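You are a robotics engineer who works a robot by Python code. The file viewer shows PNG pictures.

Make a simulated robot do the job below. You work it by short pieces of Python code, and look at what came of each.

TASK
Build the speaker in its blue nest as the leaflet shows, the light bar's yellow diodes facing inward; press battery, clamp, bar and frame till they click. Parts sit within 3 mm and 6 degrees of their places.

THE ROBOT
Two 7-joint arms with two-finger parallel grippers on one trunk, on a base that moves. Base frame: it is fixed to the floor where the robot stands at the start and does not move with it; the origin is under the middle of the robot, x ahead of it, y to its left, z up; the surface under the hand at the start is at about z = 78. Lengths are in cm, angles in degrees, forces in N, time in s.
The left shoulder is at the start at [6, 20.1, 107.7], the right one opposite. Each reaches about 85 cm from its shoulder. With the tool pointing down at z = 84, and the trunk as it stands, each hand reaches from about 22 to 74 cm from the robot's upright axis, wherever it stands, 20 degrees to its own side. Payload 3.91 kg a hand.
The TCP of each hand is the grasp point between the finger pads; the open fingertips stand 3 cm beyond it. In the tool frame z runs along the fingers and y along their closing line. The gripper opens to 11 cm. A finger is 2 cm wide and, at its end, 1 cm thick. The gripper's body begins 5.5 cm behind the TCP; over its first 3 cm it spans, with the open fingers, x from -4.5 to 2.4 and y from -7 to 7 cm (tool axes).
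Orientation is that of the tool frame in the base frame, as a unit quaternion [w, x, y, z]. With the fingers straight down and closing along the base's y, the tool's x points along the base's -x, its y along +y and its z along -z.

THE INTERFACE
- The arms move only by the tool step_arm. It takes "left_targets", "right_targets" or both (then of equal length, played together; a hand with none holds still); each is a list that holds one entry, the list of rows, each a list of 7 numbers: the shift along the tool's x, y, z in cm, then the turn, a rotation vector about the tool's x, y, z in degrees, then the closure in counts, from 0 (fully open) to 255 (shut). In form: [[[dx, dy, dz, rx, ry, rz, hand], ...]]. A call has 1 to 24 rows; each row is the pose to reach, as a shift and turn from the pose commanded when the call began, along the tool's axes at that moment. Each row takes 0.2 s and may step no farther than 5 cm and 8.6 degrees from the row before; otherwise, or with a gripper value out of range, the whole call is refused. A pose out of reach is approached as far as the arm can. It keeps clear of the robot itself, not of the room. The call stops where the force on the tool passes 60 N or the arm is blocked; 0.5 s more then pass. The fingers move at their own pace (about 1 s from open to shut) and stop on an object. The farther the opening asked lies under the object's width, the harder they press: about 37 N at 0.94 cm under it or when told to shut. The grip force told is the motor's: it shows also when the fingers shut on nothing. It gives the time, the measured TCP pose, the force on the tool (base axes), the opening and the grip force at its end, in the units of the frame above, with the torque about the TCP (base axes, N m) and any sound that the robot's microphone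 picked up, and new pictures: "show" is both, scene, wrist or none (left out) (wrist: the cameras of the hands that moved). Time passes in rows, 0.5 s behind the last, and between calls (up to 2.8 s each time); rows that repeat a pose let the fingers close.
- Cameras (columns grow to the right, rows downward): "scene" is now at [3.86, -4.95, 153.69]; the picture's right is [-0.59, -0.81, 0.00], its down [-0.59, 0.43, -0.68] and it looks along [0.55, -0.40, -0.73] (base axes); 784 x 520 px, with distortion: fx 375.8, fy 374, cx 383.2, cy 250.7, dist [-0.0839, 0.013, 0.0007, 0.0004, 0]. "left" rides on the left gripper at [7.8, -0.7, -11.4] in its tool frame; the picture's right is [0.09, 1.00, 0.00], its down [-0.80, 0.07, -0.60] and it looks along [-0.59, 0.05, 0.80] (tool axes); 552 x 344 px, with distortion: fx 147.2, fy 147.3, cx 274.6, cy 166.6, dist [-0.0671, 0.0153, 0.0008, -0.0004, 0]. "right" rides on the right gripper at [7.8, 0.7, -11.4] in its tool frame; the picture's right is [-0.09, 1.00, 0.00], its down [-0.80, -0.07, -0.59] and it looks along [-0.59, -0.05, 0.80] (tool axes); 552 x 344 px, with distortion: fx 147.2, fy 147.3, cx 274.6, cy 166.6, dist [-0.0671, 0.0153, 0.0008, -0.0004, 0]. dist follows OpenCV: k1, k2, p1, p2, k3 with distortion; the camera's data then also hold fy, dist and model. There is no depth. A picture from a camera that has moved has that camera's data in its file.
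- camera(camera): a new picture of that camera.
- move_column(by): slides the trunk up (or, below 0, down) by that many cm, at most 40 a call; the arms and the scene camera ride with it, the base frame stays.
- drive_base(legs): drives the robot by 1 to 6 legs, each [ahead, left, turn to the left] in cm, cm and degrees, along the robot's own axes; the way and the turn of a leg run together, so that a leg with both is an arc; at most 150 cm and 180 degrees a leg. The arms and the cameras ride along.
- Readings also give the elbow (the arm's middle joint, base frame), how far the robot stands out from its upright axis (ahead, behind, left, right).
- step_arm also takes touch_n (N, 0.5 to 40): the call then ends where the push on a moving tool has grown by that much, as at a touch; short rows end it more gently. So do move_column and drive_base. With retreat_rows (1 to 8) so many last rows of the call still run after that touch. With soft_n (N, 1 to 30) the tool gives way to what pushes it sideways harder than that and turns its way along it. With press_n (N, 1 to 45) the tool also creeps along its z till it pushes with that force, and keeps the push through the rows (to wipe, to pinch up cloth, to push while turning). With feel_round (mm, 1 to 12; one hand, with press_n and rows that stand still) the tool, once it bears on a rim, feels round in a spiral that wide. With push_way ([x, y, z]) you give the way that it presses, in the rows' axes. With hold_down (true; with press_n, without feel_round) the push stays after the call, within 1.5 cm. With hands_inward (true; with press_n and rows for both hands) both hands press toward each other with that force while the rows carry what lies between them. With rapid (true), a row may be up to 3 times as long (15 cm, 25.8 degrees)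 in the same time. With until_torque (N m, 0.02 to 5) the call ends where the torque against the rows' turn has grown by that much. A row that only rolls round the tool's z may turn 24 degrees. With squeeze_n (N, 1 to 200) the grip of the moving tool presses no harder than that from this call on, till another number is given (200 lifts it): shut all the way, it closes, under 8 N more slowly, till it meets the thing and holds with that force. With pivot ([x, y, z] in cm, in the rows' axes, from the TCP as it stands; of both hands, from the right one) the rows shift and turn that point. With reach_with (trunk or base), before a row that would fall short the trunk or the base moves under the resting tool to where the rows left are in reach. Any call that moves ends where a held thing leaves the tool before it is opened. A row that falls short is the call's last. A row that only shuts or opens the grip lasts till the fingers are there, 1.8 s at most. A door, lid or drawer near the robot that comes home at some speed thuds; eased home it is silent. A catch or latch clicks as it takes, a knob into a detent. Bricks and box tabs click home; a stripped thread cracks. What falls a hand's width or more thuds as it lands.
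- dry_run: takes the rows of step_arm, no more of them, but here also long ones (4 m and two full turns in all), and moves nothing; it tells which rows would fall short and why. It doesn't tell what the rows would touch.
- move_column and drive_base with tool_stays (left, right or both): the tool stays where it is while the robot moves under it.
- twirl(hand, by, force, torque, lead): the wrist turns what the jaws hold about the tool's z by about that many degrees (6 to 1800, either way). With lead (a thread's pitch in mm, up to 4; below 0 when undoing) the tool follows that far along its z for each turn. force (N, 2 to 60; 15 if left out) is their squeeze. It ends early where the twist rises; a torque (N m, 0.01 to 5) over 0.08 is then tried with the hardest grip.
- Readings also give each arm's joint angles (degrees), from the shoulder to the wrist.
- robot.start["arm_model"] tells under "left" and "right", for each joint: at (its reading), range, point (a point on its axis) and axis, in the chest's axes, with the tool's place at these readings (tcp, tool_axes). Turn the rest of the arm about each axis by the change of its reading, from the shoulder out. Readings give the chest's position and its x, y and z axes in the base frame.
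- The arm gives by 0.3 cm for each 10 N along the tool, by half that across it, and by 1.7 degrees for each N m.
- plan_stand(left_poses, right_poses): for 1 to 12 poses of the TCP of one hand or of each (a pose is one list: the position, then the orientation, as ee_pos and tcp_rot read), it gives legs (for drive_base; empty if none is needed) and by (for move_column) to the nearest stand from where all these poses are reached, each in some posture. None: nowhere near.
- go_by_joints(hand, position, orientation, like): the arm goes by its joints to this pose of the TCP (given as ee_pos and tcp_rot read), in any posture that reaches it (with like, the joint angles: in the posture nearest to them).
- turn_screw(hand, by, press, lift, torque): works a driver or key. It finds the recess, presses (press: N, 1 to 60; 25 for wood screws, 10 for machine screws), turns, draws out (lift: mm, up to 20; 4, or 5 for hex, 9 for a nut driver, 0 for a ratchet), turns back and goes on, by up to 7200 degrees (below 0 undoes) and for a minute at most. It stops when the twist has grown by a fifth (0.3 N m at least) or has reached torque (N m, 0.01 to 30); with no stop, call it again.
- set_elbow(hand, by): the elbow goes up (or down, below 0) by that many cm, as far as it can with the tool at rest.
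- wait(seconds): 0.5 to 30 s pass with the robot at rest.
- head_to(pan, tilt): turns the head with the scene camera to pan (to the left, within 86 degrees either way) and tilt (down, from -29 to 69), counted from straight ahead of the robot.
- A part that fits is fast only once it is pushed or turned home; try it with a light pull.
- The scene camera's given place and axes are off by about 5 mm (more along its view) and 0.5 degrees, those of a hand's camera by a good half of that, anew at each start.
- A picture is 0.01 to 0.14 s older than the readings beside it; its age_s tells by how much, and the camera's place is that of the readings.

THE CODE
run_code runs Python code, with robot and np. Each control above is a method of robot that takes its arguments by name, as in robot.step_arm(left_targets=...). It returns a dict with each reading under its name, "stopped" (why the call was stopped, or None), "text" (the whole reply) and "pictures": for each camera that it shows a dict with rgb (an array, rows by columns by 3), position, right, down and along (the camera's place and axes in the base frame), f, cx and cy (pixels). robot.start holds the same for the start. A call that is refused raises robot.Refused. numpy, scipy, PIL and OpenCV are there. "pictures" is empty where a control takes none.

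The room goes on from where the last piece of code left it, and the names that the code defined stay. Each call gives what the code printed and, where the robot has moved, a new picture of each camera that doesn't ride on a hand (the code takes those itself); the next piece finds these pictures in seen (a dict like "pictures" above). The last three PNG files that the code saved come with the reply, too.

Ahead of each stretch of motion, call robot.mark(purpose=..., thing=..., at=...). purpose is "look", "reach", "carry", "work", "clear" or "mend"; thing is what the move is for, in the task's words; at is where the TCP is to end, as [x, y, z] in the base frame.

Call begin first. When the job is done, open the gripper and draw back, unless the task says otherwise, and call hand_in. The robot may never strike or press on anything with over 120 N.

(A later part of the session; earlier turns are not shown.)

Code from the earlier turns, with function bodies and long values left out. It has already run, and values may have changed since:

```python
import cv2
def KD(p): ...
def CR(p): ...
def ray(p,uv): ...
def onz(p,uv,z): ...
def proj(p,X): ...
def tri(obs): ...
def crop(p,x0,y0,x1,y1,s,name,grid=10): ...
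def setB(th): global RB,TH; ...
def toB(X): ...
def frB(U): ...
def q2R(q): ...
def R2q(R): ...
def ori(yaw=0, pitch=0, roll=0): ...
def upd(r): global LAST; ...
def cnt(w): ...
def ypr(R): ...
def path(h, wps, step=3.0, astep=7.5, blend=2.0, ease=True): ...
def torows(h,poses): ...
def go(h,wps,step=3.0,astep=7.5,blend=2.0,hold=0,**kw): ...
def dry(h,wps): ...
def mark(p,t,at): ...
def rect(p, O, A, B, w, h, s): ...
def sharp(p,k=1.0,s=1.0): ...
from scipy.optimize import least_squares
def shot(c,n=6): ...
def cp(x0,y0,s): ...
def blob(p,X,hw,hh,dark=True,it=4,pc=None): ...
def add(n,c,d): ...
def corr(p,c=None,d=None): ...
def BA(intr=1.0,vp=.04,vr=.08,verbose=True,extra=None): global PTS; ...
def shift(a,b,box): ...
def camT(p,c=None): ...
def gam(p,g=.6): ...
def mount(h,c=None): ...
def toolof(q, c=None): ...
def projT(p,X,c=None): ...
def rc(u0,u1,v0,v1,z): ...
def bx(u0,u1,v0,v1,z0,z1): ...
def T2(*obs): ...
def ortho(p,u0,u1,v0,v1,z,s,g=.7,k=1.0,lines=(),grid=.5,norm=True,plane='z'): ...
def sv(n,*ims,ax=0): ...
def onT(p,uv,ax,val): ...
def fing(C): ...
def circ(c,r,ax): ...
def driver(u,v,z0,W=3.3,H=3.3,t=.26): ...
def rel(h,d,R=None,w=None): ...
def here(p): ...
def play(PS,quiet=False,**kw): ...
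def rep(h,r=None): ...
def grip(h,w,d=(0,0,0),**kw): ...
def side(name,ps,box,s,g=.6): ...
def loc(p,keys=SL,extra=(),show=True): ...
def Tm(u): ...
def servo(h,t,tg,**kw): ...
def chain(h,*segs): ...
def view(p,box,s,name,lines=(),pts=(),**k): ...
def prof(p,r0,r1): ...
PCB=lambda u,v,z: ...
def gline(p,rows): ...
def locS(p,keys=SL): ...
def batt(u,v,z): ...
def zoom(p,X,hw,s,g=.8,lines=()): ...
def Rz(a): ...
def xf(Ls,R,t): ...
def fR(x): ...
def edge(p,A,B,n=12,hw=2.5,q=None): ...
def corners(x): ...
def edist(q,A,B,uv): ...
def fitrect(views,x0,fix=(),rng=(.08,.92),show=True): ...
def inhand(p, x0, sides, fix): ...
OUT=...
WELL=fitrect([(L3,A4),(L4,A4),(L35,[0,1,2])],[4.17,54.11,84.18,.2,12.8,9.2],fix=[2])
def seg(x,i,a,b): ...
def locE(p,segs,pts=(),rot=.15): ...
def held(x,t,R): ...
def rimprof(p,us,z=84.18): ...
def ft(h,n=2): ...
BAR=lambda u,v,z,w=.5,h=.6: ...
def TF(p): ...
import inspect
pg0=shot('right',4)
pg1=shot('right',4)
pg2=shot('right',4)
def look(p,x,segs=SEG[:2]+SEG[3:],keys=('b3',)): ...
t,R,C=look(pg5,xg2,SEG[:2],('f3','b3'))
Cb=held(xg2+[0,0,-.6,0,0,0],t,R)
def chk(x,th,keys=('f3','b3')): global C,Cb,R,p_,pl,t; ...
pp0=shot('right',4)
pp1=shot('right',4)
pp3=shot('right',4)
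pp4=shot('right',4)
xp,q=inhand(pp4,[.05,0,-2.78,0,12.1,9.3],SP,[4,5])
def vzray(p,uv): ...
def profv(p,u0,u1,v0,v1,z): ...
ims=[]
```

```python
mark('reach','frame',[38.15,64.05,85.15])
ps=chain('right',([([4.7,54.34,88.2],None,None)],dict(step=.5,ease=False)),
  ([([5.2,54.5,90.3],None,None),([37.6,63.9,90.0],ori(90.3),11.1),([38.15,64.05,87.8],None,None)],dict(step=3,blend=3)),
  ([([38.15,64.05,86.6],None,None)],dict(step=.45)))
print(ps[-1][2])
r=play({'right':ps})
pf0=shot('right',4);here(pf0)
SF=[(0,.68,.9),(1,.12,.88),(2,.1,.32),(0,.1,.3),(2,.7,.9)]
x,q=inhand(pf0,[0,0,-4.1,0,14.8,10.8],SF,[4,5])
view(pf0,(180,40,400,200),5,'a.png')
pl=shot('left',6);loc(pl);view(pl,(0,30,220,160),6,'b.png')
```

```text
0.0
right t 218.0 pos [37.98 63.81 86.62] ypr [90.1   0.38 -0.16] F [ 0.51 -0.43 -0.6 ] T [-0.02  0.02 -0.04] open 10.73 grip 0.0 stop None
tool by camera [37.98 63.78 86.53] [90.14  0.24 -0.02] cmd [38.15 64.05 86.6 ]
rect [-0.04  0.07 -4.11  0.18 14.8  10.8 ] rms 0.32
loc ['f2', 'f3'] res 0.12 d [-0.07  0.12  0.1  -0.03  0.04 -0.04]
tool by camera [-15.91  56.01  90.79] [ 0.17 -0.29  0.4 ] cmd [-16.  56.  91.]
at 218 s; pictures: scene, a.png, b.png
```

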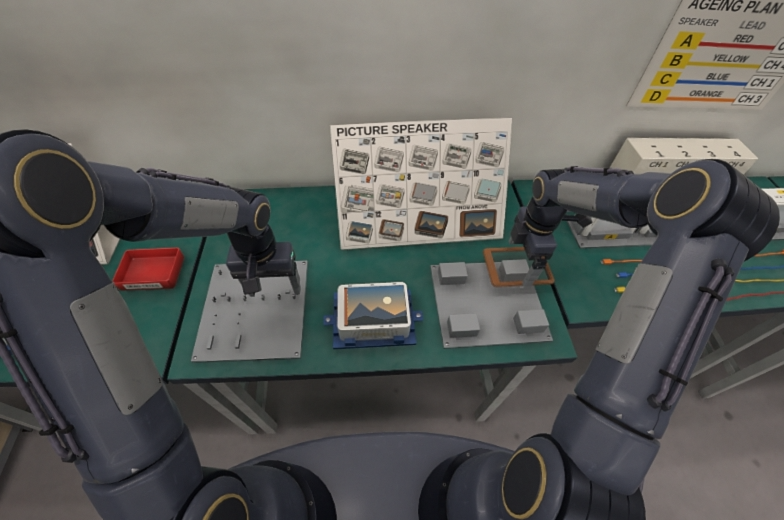

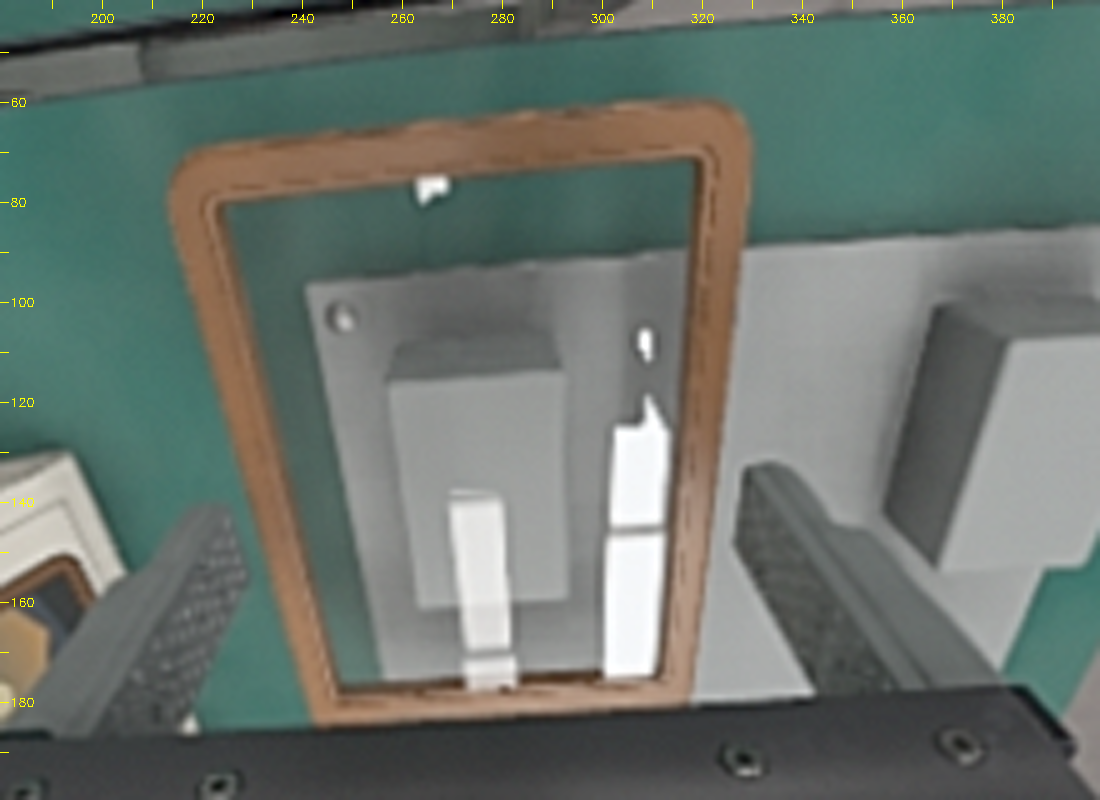

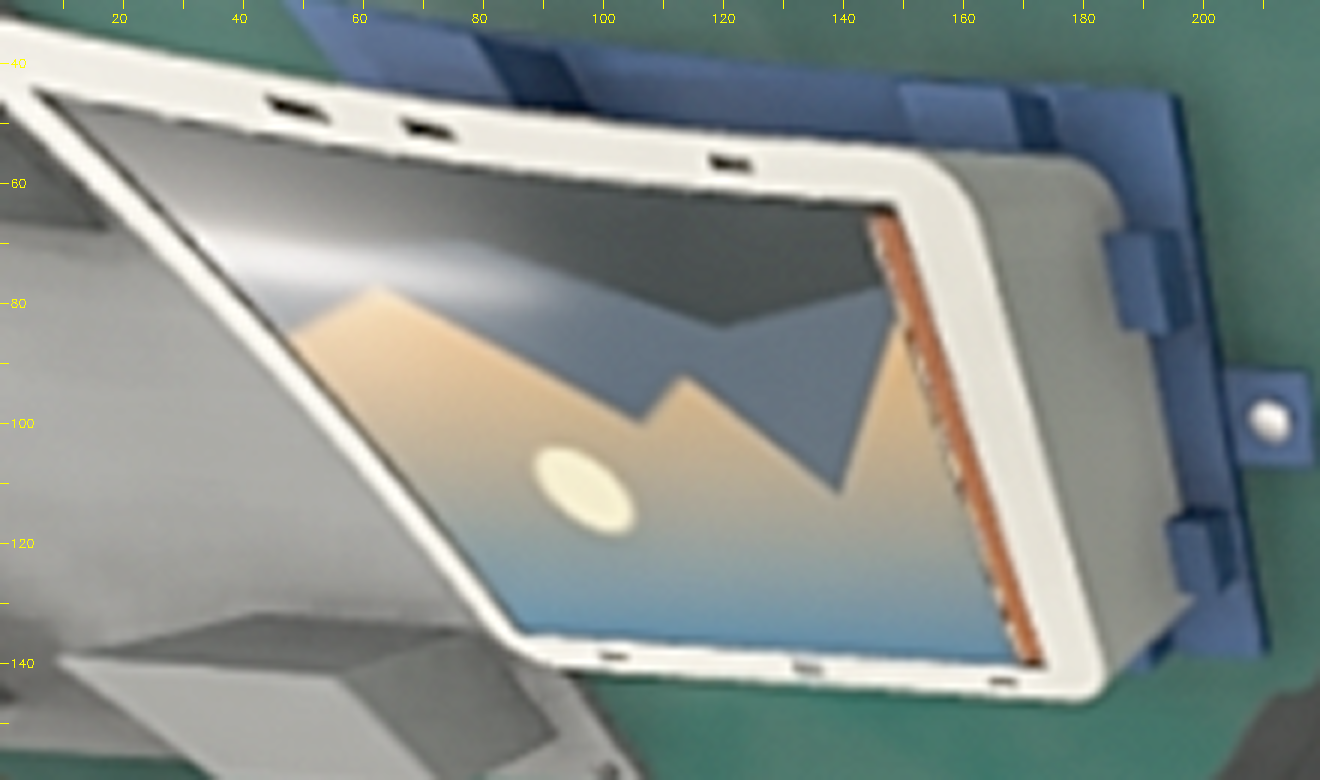

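```python
R_=ori(90.3)
zs=np.linspace(86.6,85.8,8)[1:]
ps=[(np.array([38.15,64.05+.06*(i+1)/7,z]),R_,cnt(10.2) if i<3 else 0.) for i,z in enumerate(zs)]
r=play({'right':ps})
pf1=shot('right',4);here(pf1)
x,q=inhand(pf1,[0,0,-3.3,0,14.8,10.8],SF,[4,5])
view(pf1,(190,50,370,190),7,'a.png')
```

```text
right t 219.7 pos [37.94 63.81 85.86] ypr [90.1   0.35 -0.32] F [ 0.64 -0.49  0.1 ] T [-0.01 -0.03 -0.02] open 11.0 grip 0.0 stop None
tool by camera [38.08 63.64 85.71] [90.05  0.25 -0.15] cmd [38.15 64.11 85.8 ]
rect [-0.1   0.11 -3.37  0.23 14.8  10.8 ] rms 0.29
at 220 s; pictures: scene, a.png
```

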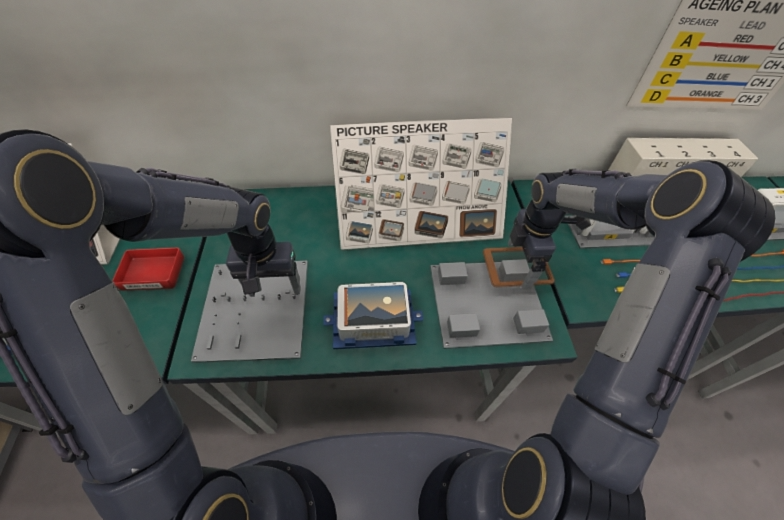

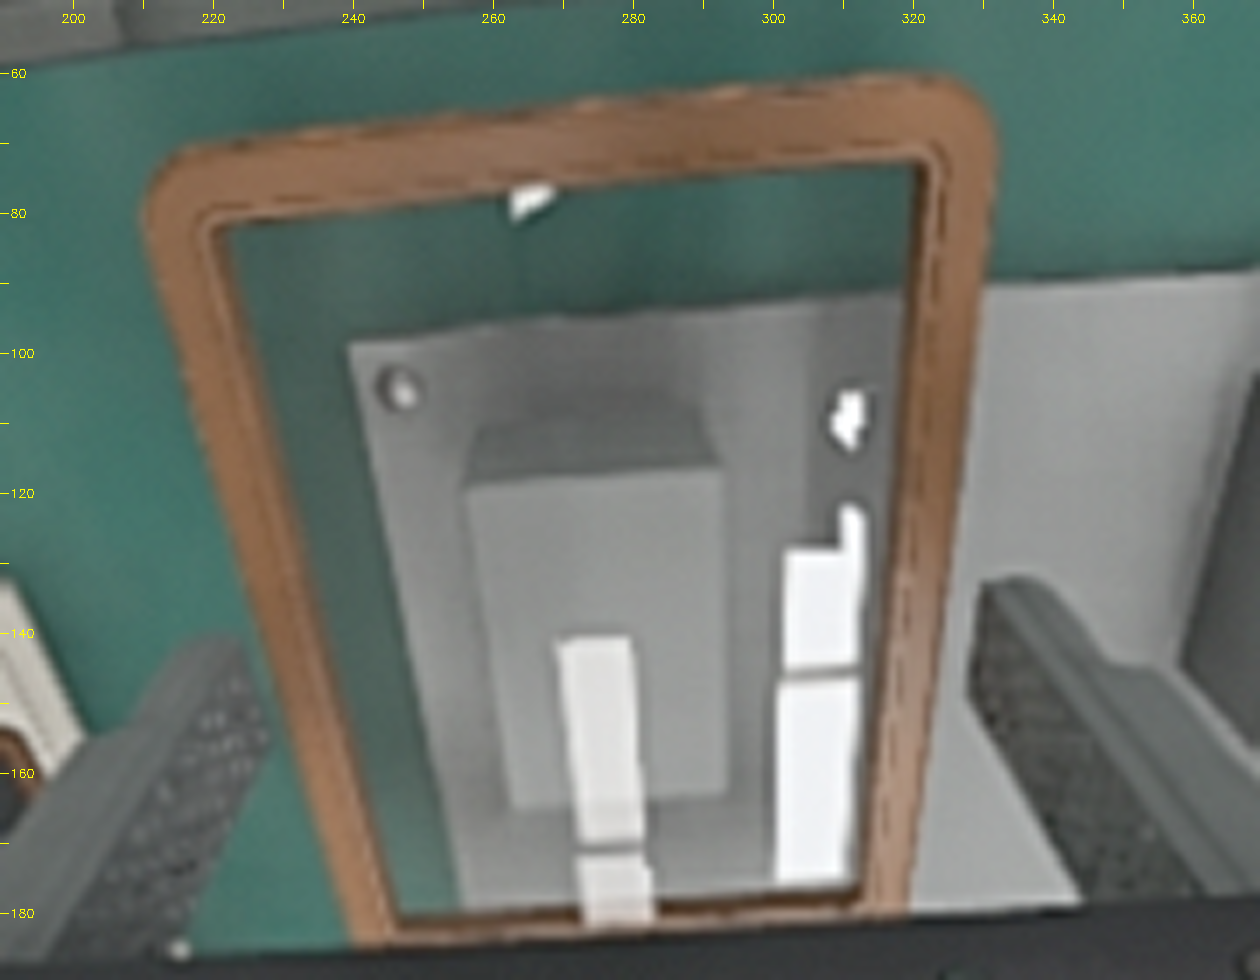

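```python
r=go('right',[([38.1,64.19,85.55],None,None)],step=.07)
pf2=shot('right',4);here(pf2)
x,q=inhand(pf2,[0,0,-3.1,0,14.8,10.8],SF,[4,5])
view(pf2,(200,110,350,180),9,'a.png')
```

```text
right t 221.0 pos [37.98 63.92 85.54] ypr [90.1   0.35 -0.32] F [0.49 0.64 0.4 ] T [ 0.    0.   -0.01] open 11.0 grip 0.0 stop None
tool by camera [37.86 63.84 85.42] [90.08  0.13 -0.18] cmd [38.1  64.19 85.55]
rect [ 0.06 -0.03 -3.12  0.07 14.8  10.8 ] rms 0.35
at 221 s; pictures: scene, a.png
```

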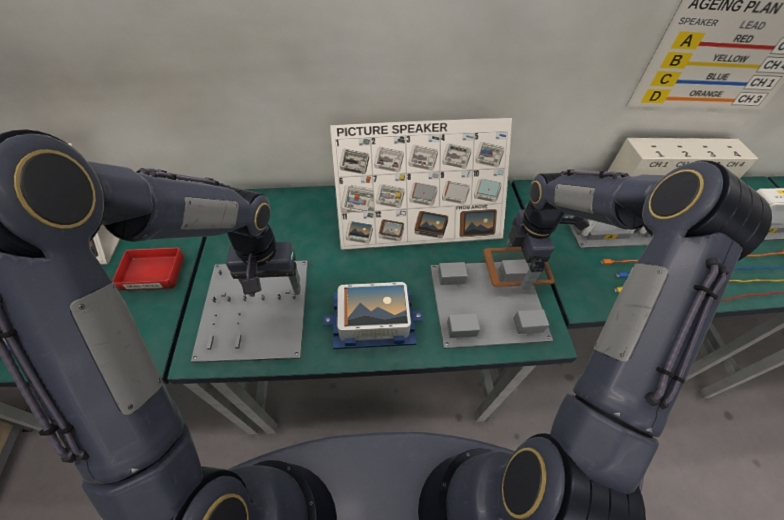

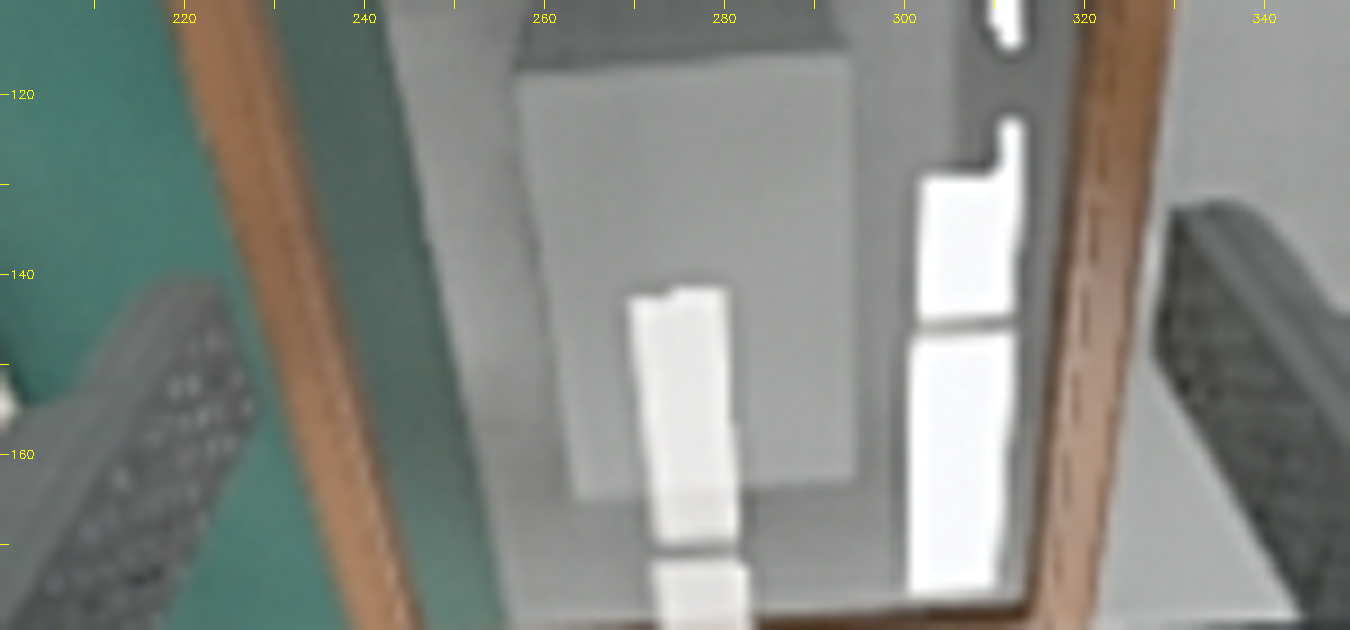

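```python
r=go('right',[([38.1,64.19,85.05],None,None)],step=.1,touch_n=3)
pf3=shot('right',4);here(pf3)
x,q=inhand(pf3,[0,0,-2.6,0,14.8,10.8],SF,[4,5])
view(pf3,(190,50,370,190),7,'a.png')
```

```text
right t 222.7 pos [37.9  63.92 84.98] ypr [90.1   0.35 -0.32] F [-0.22 -0.75 -0.8 ] T [ 0.01 -0.01  0.  ] open 11.0 grip 0.1 stop None
tool by camera [37.77 63.84 84.9 ] [90.12  0.34 -0.26] cmd [38.1  64.19 85.05]
rect [ 0.06 -0.06 -2.52  0.14 14.8  10.8 ] rms 0.3
at 223 s; pictures: scene, a.png
```

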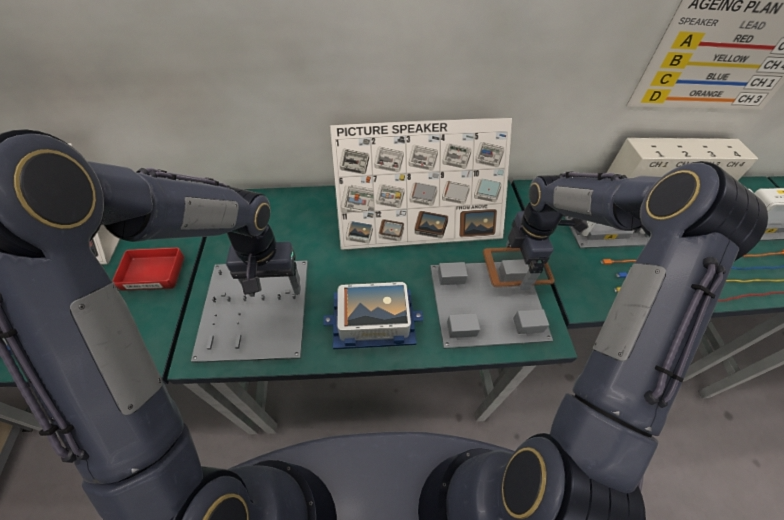

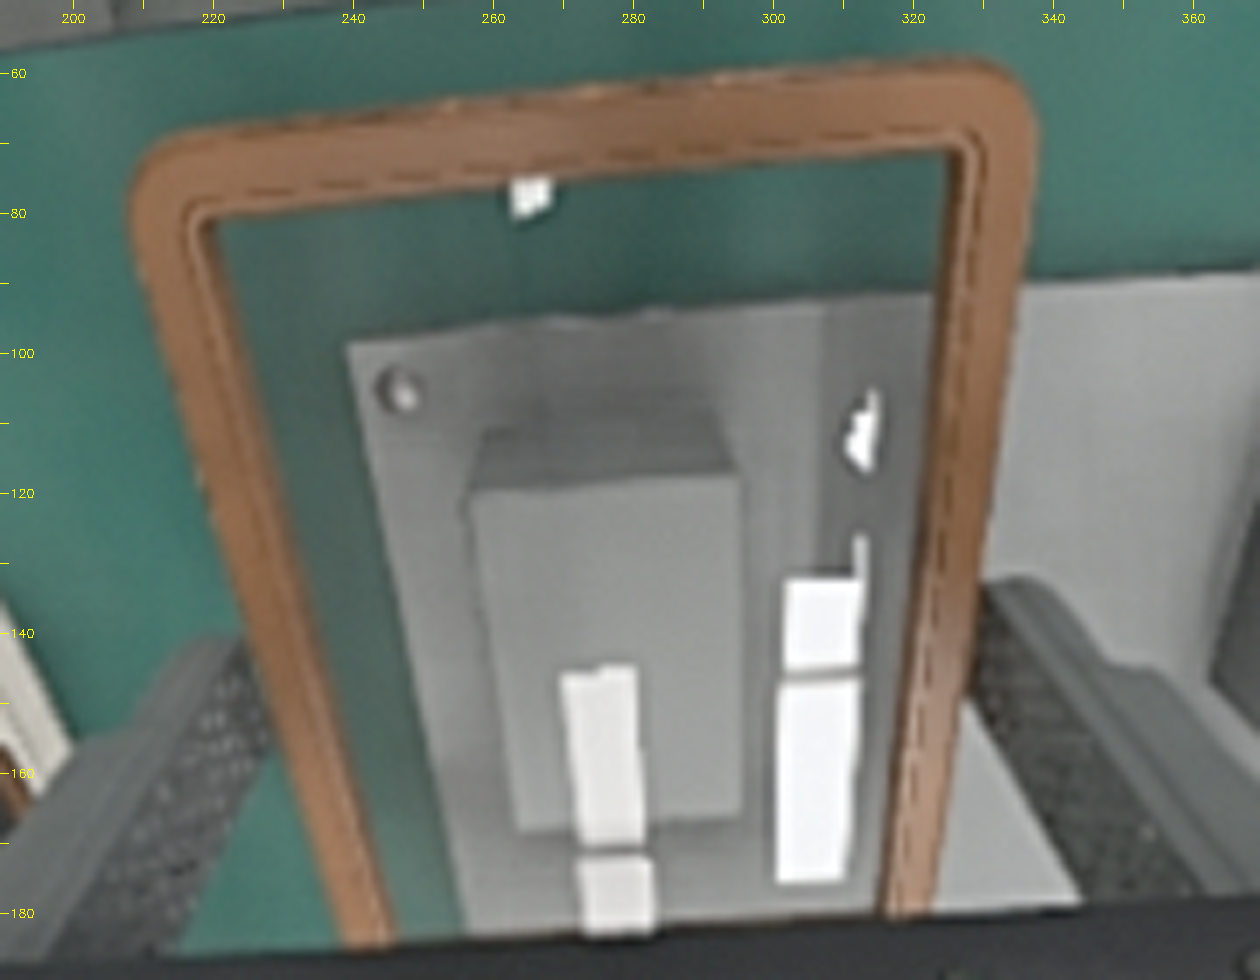

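```python
r=grip('right',9.5,squeeze_n=22)
pf4=shot('right',4);here(pf4)
xf_,q=inhand(pf4,[0,0,-2.55,0,14.8,10.8],SF,[4,5])
view(pf4,(190,50,370,190),7,'a.png')
```

```text
right t 223.5 pos [37.92 63.87 85.01] ypr [90.04 -0.    0.  ] F [0.7  0.41 0.8 ] T [-0.01 -0.02 -0.01] open 10.73 grip 20.9 stop None
   >> left_mean force: [-0.06, -0.11, 0.21]
   >> right_mean force: [0.13, 0.08, 0.18]
tool by camera [37.91 63.79 84.92] [90.04 -0.03  0.14] cmd [38.1  64.19 85.05]
rect [ 0.03  0.   -2.57  0.14 14.8  10.8 ] rms 0.36
at 224 s; pictures: scene, a.png
```

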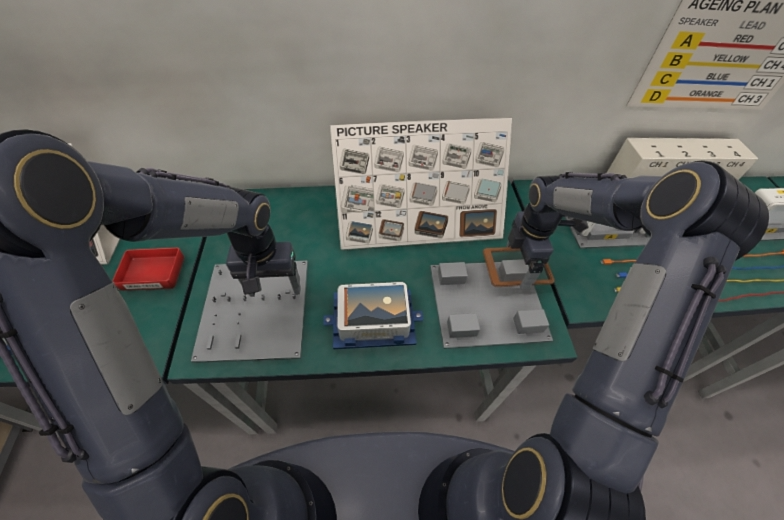

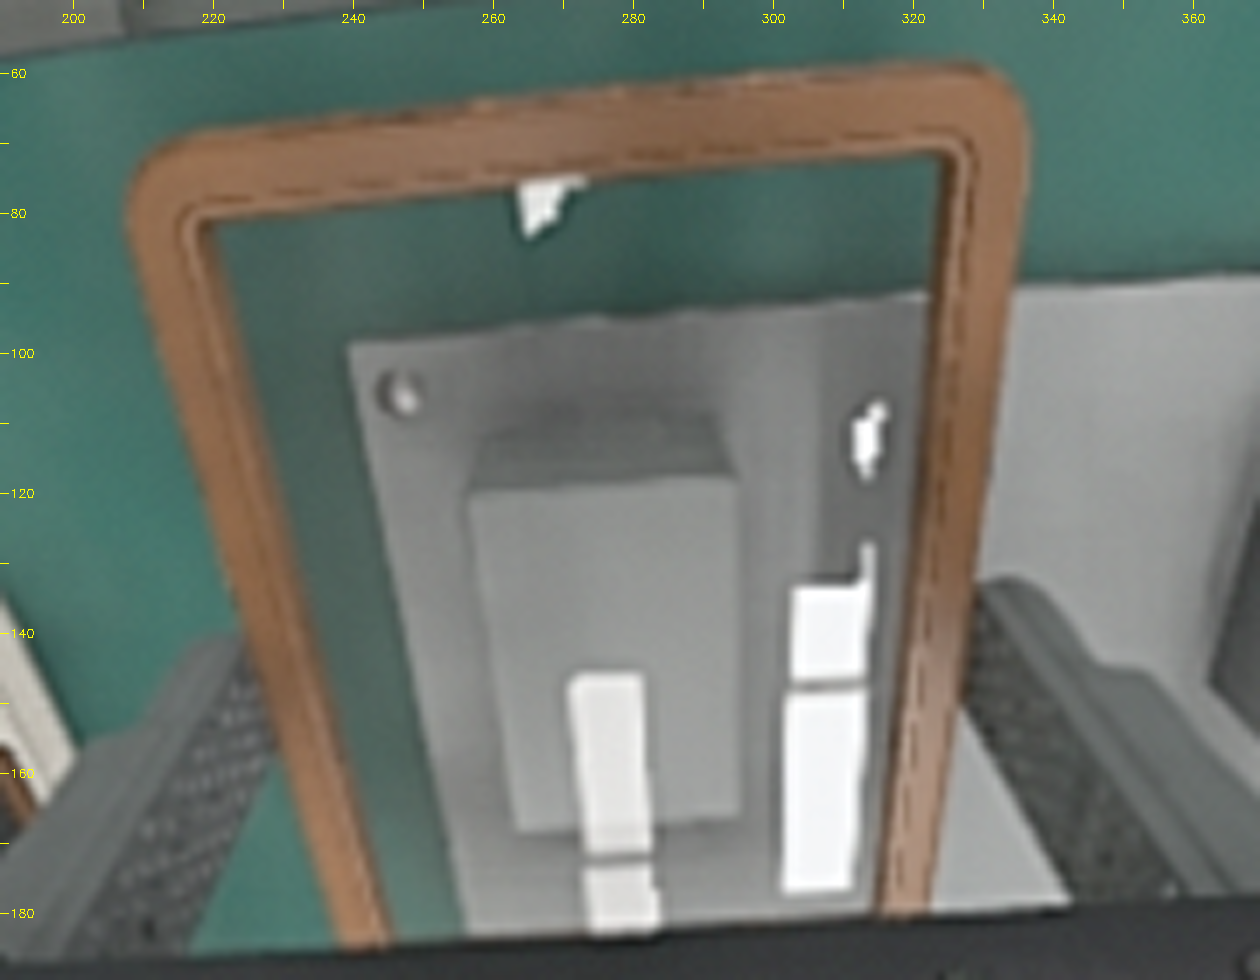

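```python
mark('carry','frame',[3.92,54.25,87.3])
ps=chain('right',([([38.1,64.19,86.05],None,None)],dict(step=.4,ease=False)),
  ([([37.8,64.0,90.0],None,None),([4.6,54.4,90.0],ori(90.35),None),([3.92,54.25,89.0],None,None)],dict(step=2.6,blend=3)),
  ([([3.92,54.25,88.2],None,None)],dict(step=.25)))
r=play({'right':ps})
pf5=shot('right',4);here(pf5)
print(inhand(pf5,xf_,SF,[4,5])[0])
view(pf5,(190,40,370,190),7,'a.png')
pl=shot('left',6);view(pl,(30,30,220,165),7,'b.png')
s=shot('scene',6);view(s,(320,265,430,355),10,'c.png')
```

```text
right t 230.0 pos [ 3.65 54.22 88.24] ypr [90.04 -0.    0.  ] F [ 0.45 -0.79 -0.4 ] T [ 0.01  0.   -0.02] open 10.73 grip 21.7 stop None
tool by camera [ 3.64 54.17 88.13] [90.06 -0.15  0.13] cmd [ 3.92 54.25 88.2 ]
rect [ 0.11  0.02 -2.59  0.11 14.8  10.8 ] rms 0.16
[ 0.11  0.02 -2.59  0.11 14.8  10.8 ]
at 230 s; pictures: scene, a.png, b.png, c.png
```

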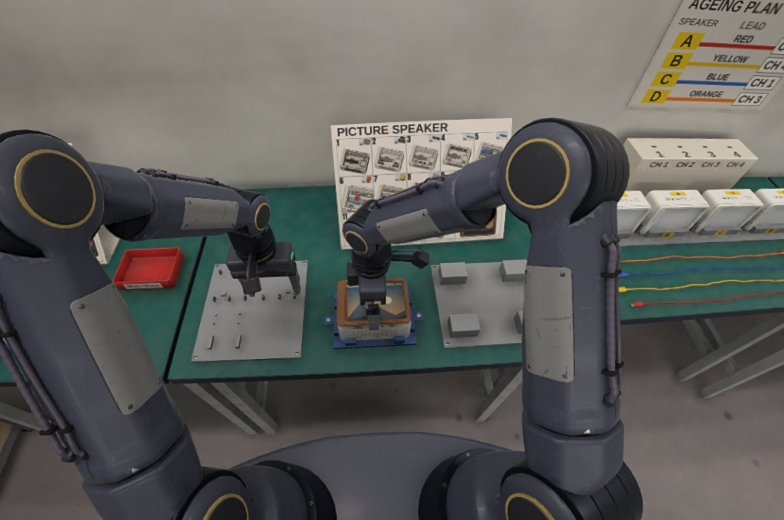

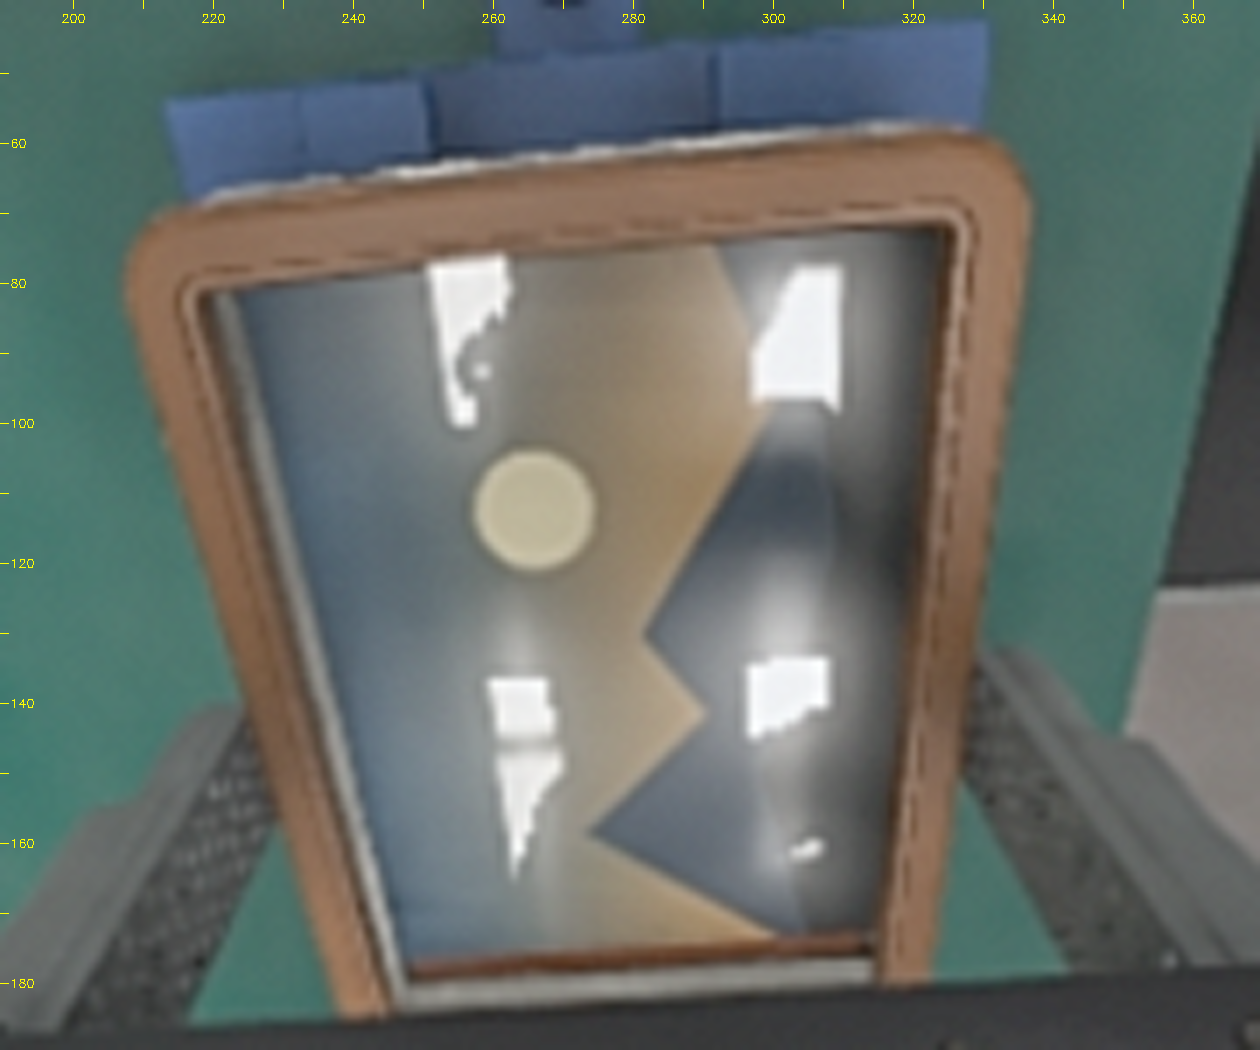

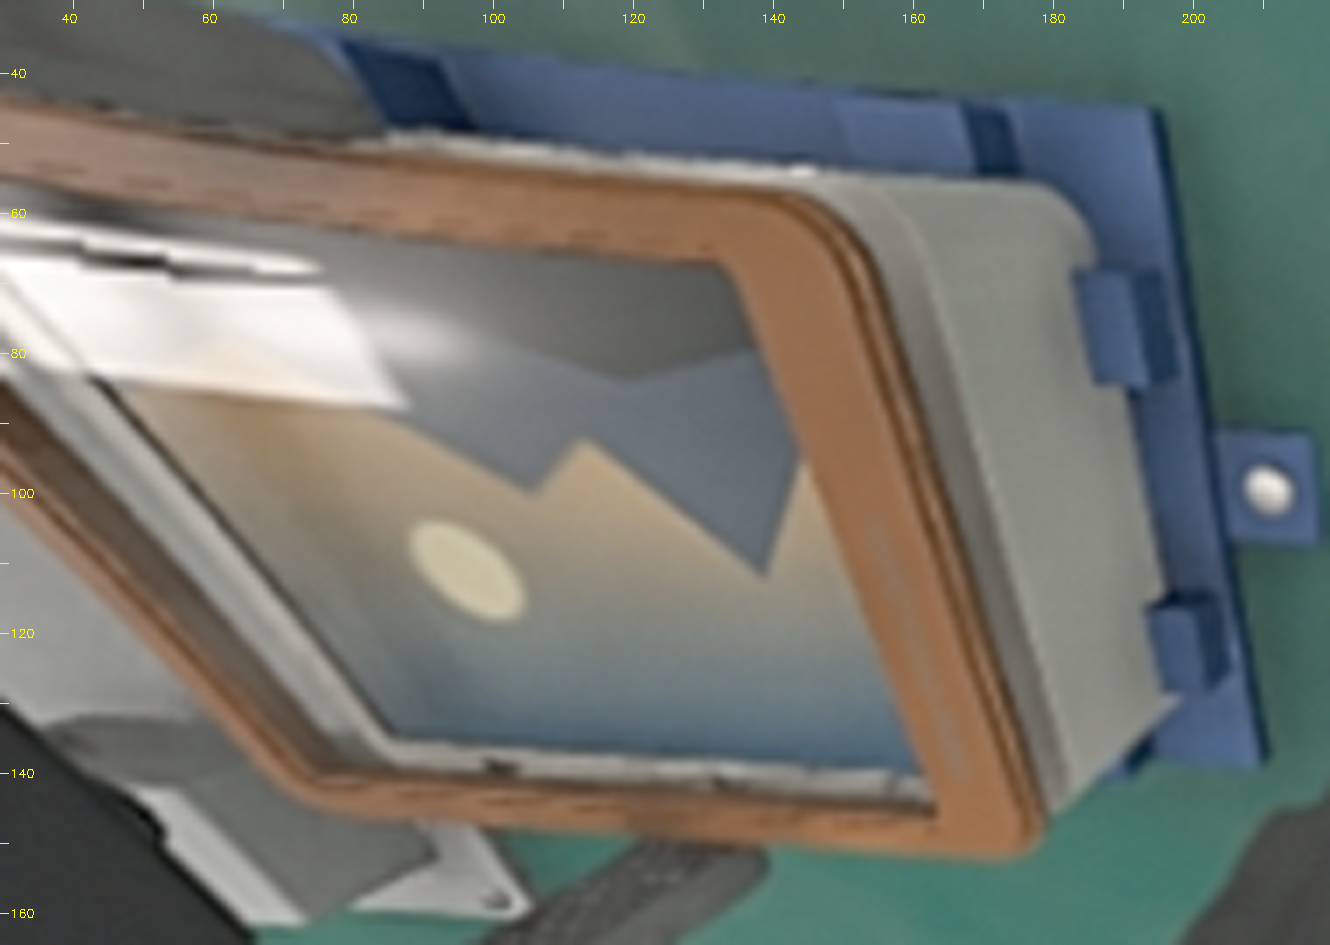

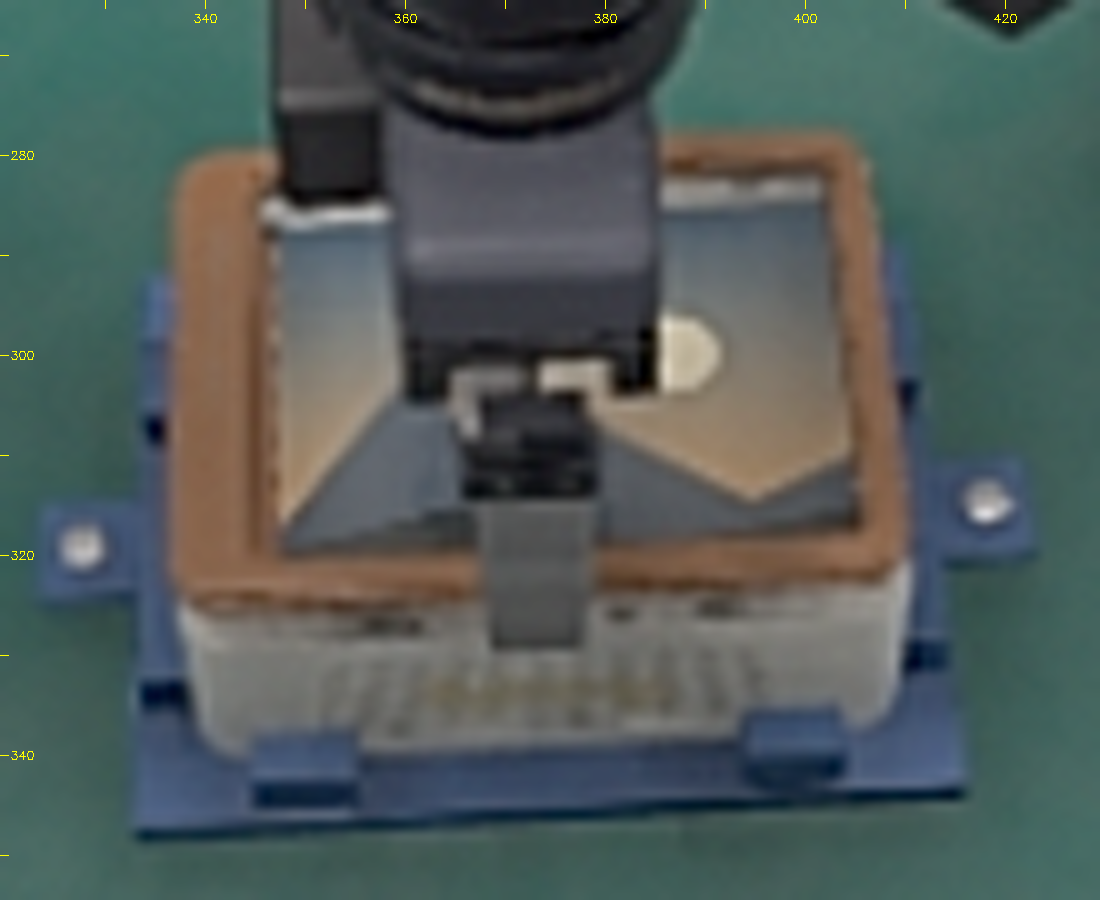

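```python
pref=p_;loc(pref,['f1','f2','f3','b2','b3'])
qr=corr(pref)
def onzB(q,uv,z):
    o=toB(q['position']);d=toB(np.array(q['position'])+ray(q,np.array(uv,float)))-o
    return o+d*(z-o[2])/d[2]
FP=[onzB(qr,uv,84.12) for uv in[(288.6,79.3),(302,106.2),(281.6,140),(291.2,151),(273.6,166.8),(301,180.5)]]
print(np.array(FP))
PS_=[]
for A,B in zip(FP,FP[1:]):
    a,b=A+(B-A)*.15,A+(B-A)*.85
    e=edge(pref,a,b,5,2.0);X=np.array([onzB(qr,uv,84.12) for uv in e]);m=X.mean(0);d=np.linalg.svd(X-m)[2][0]
    PS_.append((m+d*np.dot(a-m,d),m+d*np.dot(b-m,d)))
def sun(p,X0,rad=.95):
    q=corr(p);c=np.array(X0,float)
    for it in range(2):
        P=[]
        for a in np.arange(0,360,20):
            e1=np.array([np.cos(np.radians(a)),np.sin(np.radians(a)),0]);e2=np.array([-e1[1],e1[0],0])
            e=edge(p,c+rad*e1-.1*e2,c+rad*e1+.1*e2,1,2.5,q);P.append(onzB(q,e[0],c[2]))
        P=np.array(P);s=least_squares(lambda x:np.linalg.norm(P[:,:2]-x[:2],axis=1)-x[2],[c[0],c[1],rad],loss='soft_l1',f_scale=.02);c[:2]=s.x[:2];rad=s.x[2]
    return c,rad,proj(q,frB(c))
SUN,rad,_=sun(pref,onzB(qr,(265.7,122.5),84.12));print(SUN,rad)
def locP(p,segs):
    p['d']=np.zeros(6);c,rd,uv=sun(p,SUN,rad);return locE(p,segs,[(SUN,uv)]*2)
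W_=corners(WELL)
t,R=locP(pf5,[PS_[1],PS_[2],PS_[3],PS_[4]])
xf_=np.array([.1,.01,-2.58,.12,14.8,10.8])
C=held(xf_,t,R);print(C,C.mean(0));print(corners(OUT))
locP(pl,[PS_[2],PS_[3],(W_[2]+(W_[3]-W_[2])*.1,W_[2]+(W_[3]-W_[2])*.8)])
Cb=held(xf_+[0,0,-.5,0,0,0],t,R);O=corners(OUT)
view(pl,(60,40,200,165),9,'b.png',lines=[np.r_[C,C[:1]],Cb[[1,0,3]],O[[1,0,3]]])
view(pl,(70,125,170,160),14,'a.png')
```

```text
loc ['f1', 'f3', 'b2', 'b3'] res 0.23 d [-0.03  0.01 -0.06  0.02 -0.01 -0.03]
tool by camera [ 4.5  54.22 87.15] [89.9   2.15  0.16] cmd [ 3.92 54.25 88.2 ]
Traceback (most recent call last):
  File "code118", line 6, in <module>
    FP=[onzB(qr,uv,84.12) for uv in[(288.6,79.3),(302,106.2),(281.6,140),(291.2,151),(273.6,166.8),(301,180.5)]]
        ~~~~^^^^^^^^^^^^^
  File "code118", line 5, in onzB
    return o+d*(z-o[2])/d[2]
                        ~^^^
IndexError: index 2 is out of bounds for axis 0 with size 1
at 230 s; pictures: none, as the robot has not moved
```

```python
def onzB(q,uv,z):
    o=toB(q['position']);d=toB(np.array(q['position'])+np.ravel(ray(q,np.array(uv,float))))-o
    return o+d*(z-o[2])/d[2]
FP=[onzB(qr,uv,84.12) for uv in[(288.6,79.3),(302,106.2),(281.6,140),(291.2,151),(273.6,166.8),(301,180.5)]]
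print(np.array(FP))
PS_=[]
for A,B in zip(FP,FP[1:]):
    a,b=A+(B-A)*.15,A+(B-A)*.85
    e=edge(pref,a,b,5,2.0);X=np.array([onzB(qr,uv,84.12) for uv in e]);m=X.mean(0);d=np.linalg.svd(X-m)[2][0]
    PS_.append((m+d*np.dot(a-m,d),m+d*np.dot(b-m,d)))
def sun(p,X0,rad=.95):
    q=corr(p);c=np.array(X0,float)
    for it in range(2):
        P=[]
        for a in np.arange(0,360,20):
            e1=np.array([np.cos(np.radians(a)),np.sin(np.radians(a)),0]);e2=np.array([-e1[1],e1[0],0])
            e=edge(p,c+rad*e1-.1*e2,c+rad*e1+.1*e2,1,2.5,q);P.append(onzB(q,e[0],c[2]))
        P=np.array(P);s=least_squares(lambda x:np.linalg.norm(P[:,:2]-x[:2],axis=1)-x[2],[c[0],c[1],rad],loss='soft_l1',f_scale=.02);c[:2]=s.x[:2];rad=s.x[2]
    return c,rad,np.ravel(proj(q,frB(c)))
SUN,rad,_=sun(pref,onzB(qr,(265.7,122.5),84.12));print(SUN,rad)
def locP(p,segs):
    p['d']=np.zeros(6);c,rd,uv=sun(p,SUN,rad);return locE(p,segs,[(SUN,uv)]*2)
W_=corners(WELL)
t,R=locP(pf5,[PS_[1],PS_[2],PS_[3],PS_[4]])
xf_=np.array([.1,.01,-2.58,.12,14.8,10.8])
C=held(xf_,t,R);print(C,C.mean(0));print(corners(OUT))
LS=[PS_[2],PS_[3],(W_[2]+(W_[3]-W_[2])*.1,W_[2]+(W_[3]-W_[2])*.8)]
locP(pl,LS)
Cb=held(xf_+[0,0,-.5,0,0,0],t,R);O=corners(OUT)
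view(pl,(60,40,200,165),9,'b.png',lines=[np.r_[C,C[:1]],Cb[[1,0,3]],O[[1,0,3]]])
view(pl,(70,125,170,160),14,'a.png')
```

```text
[[10.5  52.76 84.12]
 [ 8.15 51.58 84.12]
 [ 4.72 53.67 84.12]
 [ 3.22 52.66 84.12]
 [ 1.07 54.85 84.12]
 [-1.58 51.41 84.12]]
[ 6.78 55.15 84.12] 0.8586361999987367
locE d [-0.09 -0.03 -0.01  0.   -0.04  0.02] res [-0.   0.  -0.  -0.1  0.  -0.  -0.1  0.   0.  -0.   0.  -0. ]
tool by camera [ 3.68 54.26 88.12] [90.03 -0.16  0.15] cmd [ 3.92 54.25 88.2 ]
[[-3.6  48.85 85.51]
 [11.2  48.89 85.55]
 [11.17 59.69 85.58]
 [-3.63 59.65 85.54]] [ 3.79 54.27 85.54]
[[-3.59 48.71 84.18]
 [11.22 48.77 84.18]
 [11.18 59.57 84.18]
 [-3.63 59.51 84.18]]
locE d [ 0.13  0.18 -0.03 -0.07 -0.03 -0.01] res [-0.1 -0.1  0.1  0.2 -0.1 -0.  -0.1  0.4  0.6 -0.3 -0.3 -0.1 -0.  -0.1 -0. ]
tool by camera [-16.17  55.99  90.91] [ 0.11 -0.26  0.49] cmd [-16.  56.  91.]
at 230 s; pictures: b.png, a.png
```

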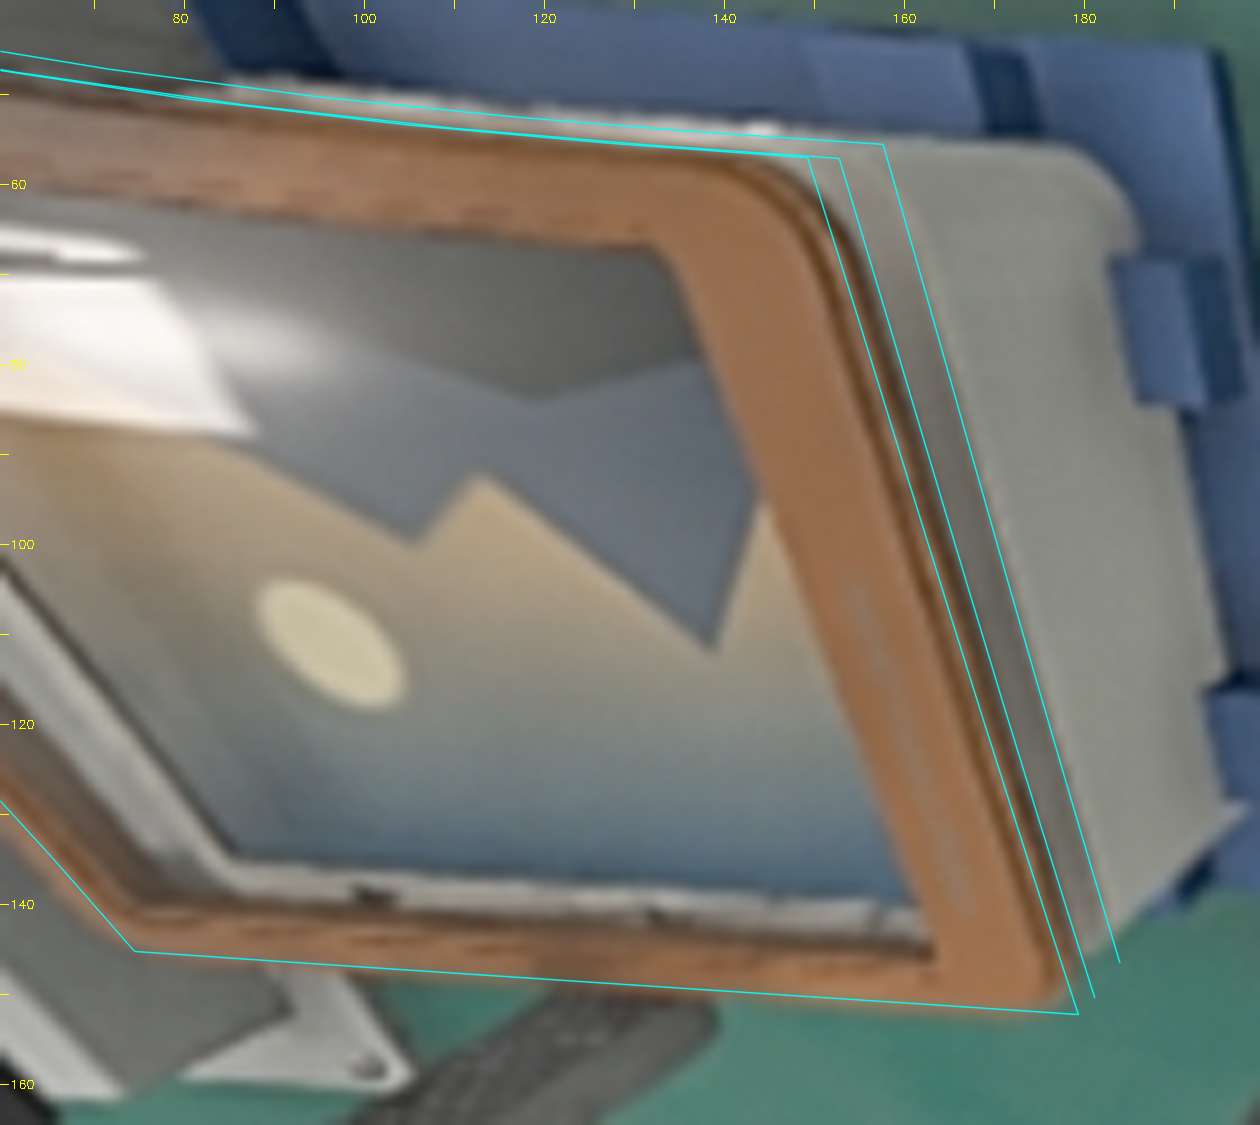

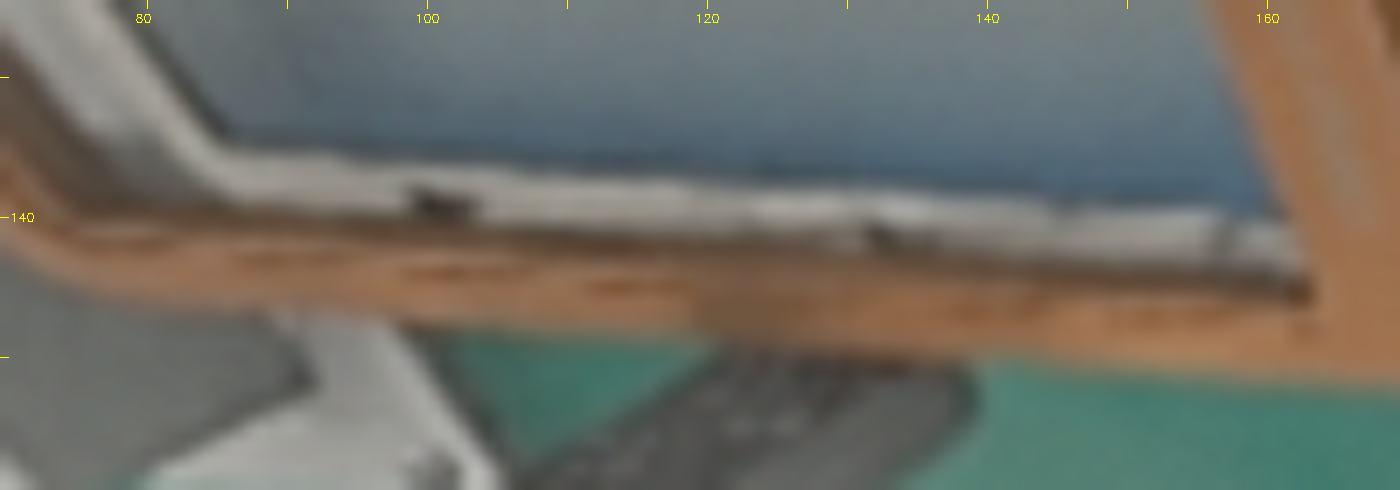

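```python
r=go('right',[([3.92,54.17,87.58],None,None)],step=.12,touch_n=3)
def chkF():
    global pF,pl,t,R,C
    pF=shot('right',4);t,R=locP(pF,PS_[1:]);C=held(xf_,t,R);print(C,C.mean(0))
    view(pF,(190,40,370,190),7,'a.png')
    pl=shot('left',6);view(pl,(30,30,220,165),7,'b.png')
chkF()
```

```text
right t 231.8 pos [ 3.69 54.01 87.55] ypr [90.04 -0.    0.  ] F [-0.2   0.46 -1.  ] T [0.   0.   0.04] open 10.73 grip 20.9 stop None
locE d [-0.11 -0.08 -0.03  0.01 -0.03  0.01] res [-0.  -0.  -0.  -0.1  0.  -0.  -0.   0.   0.  -0.   0.  -0. ]
tool by camera [ 3.78 54.07 87.46] [90.05 -0.12  0.02] cmd [ 3.92 54.17 87.58]
[[-3.5  48.66 84.86]
 [11.3  48.71 84.89]
 [11.27 59.51 84.9 ]
 [-3.53 59.46 84.87]] [ 3.89 54.09 84.88]
at 232 s; pictures: scene, a.png, b.png
```

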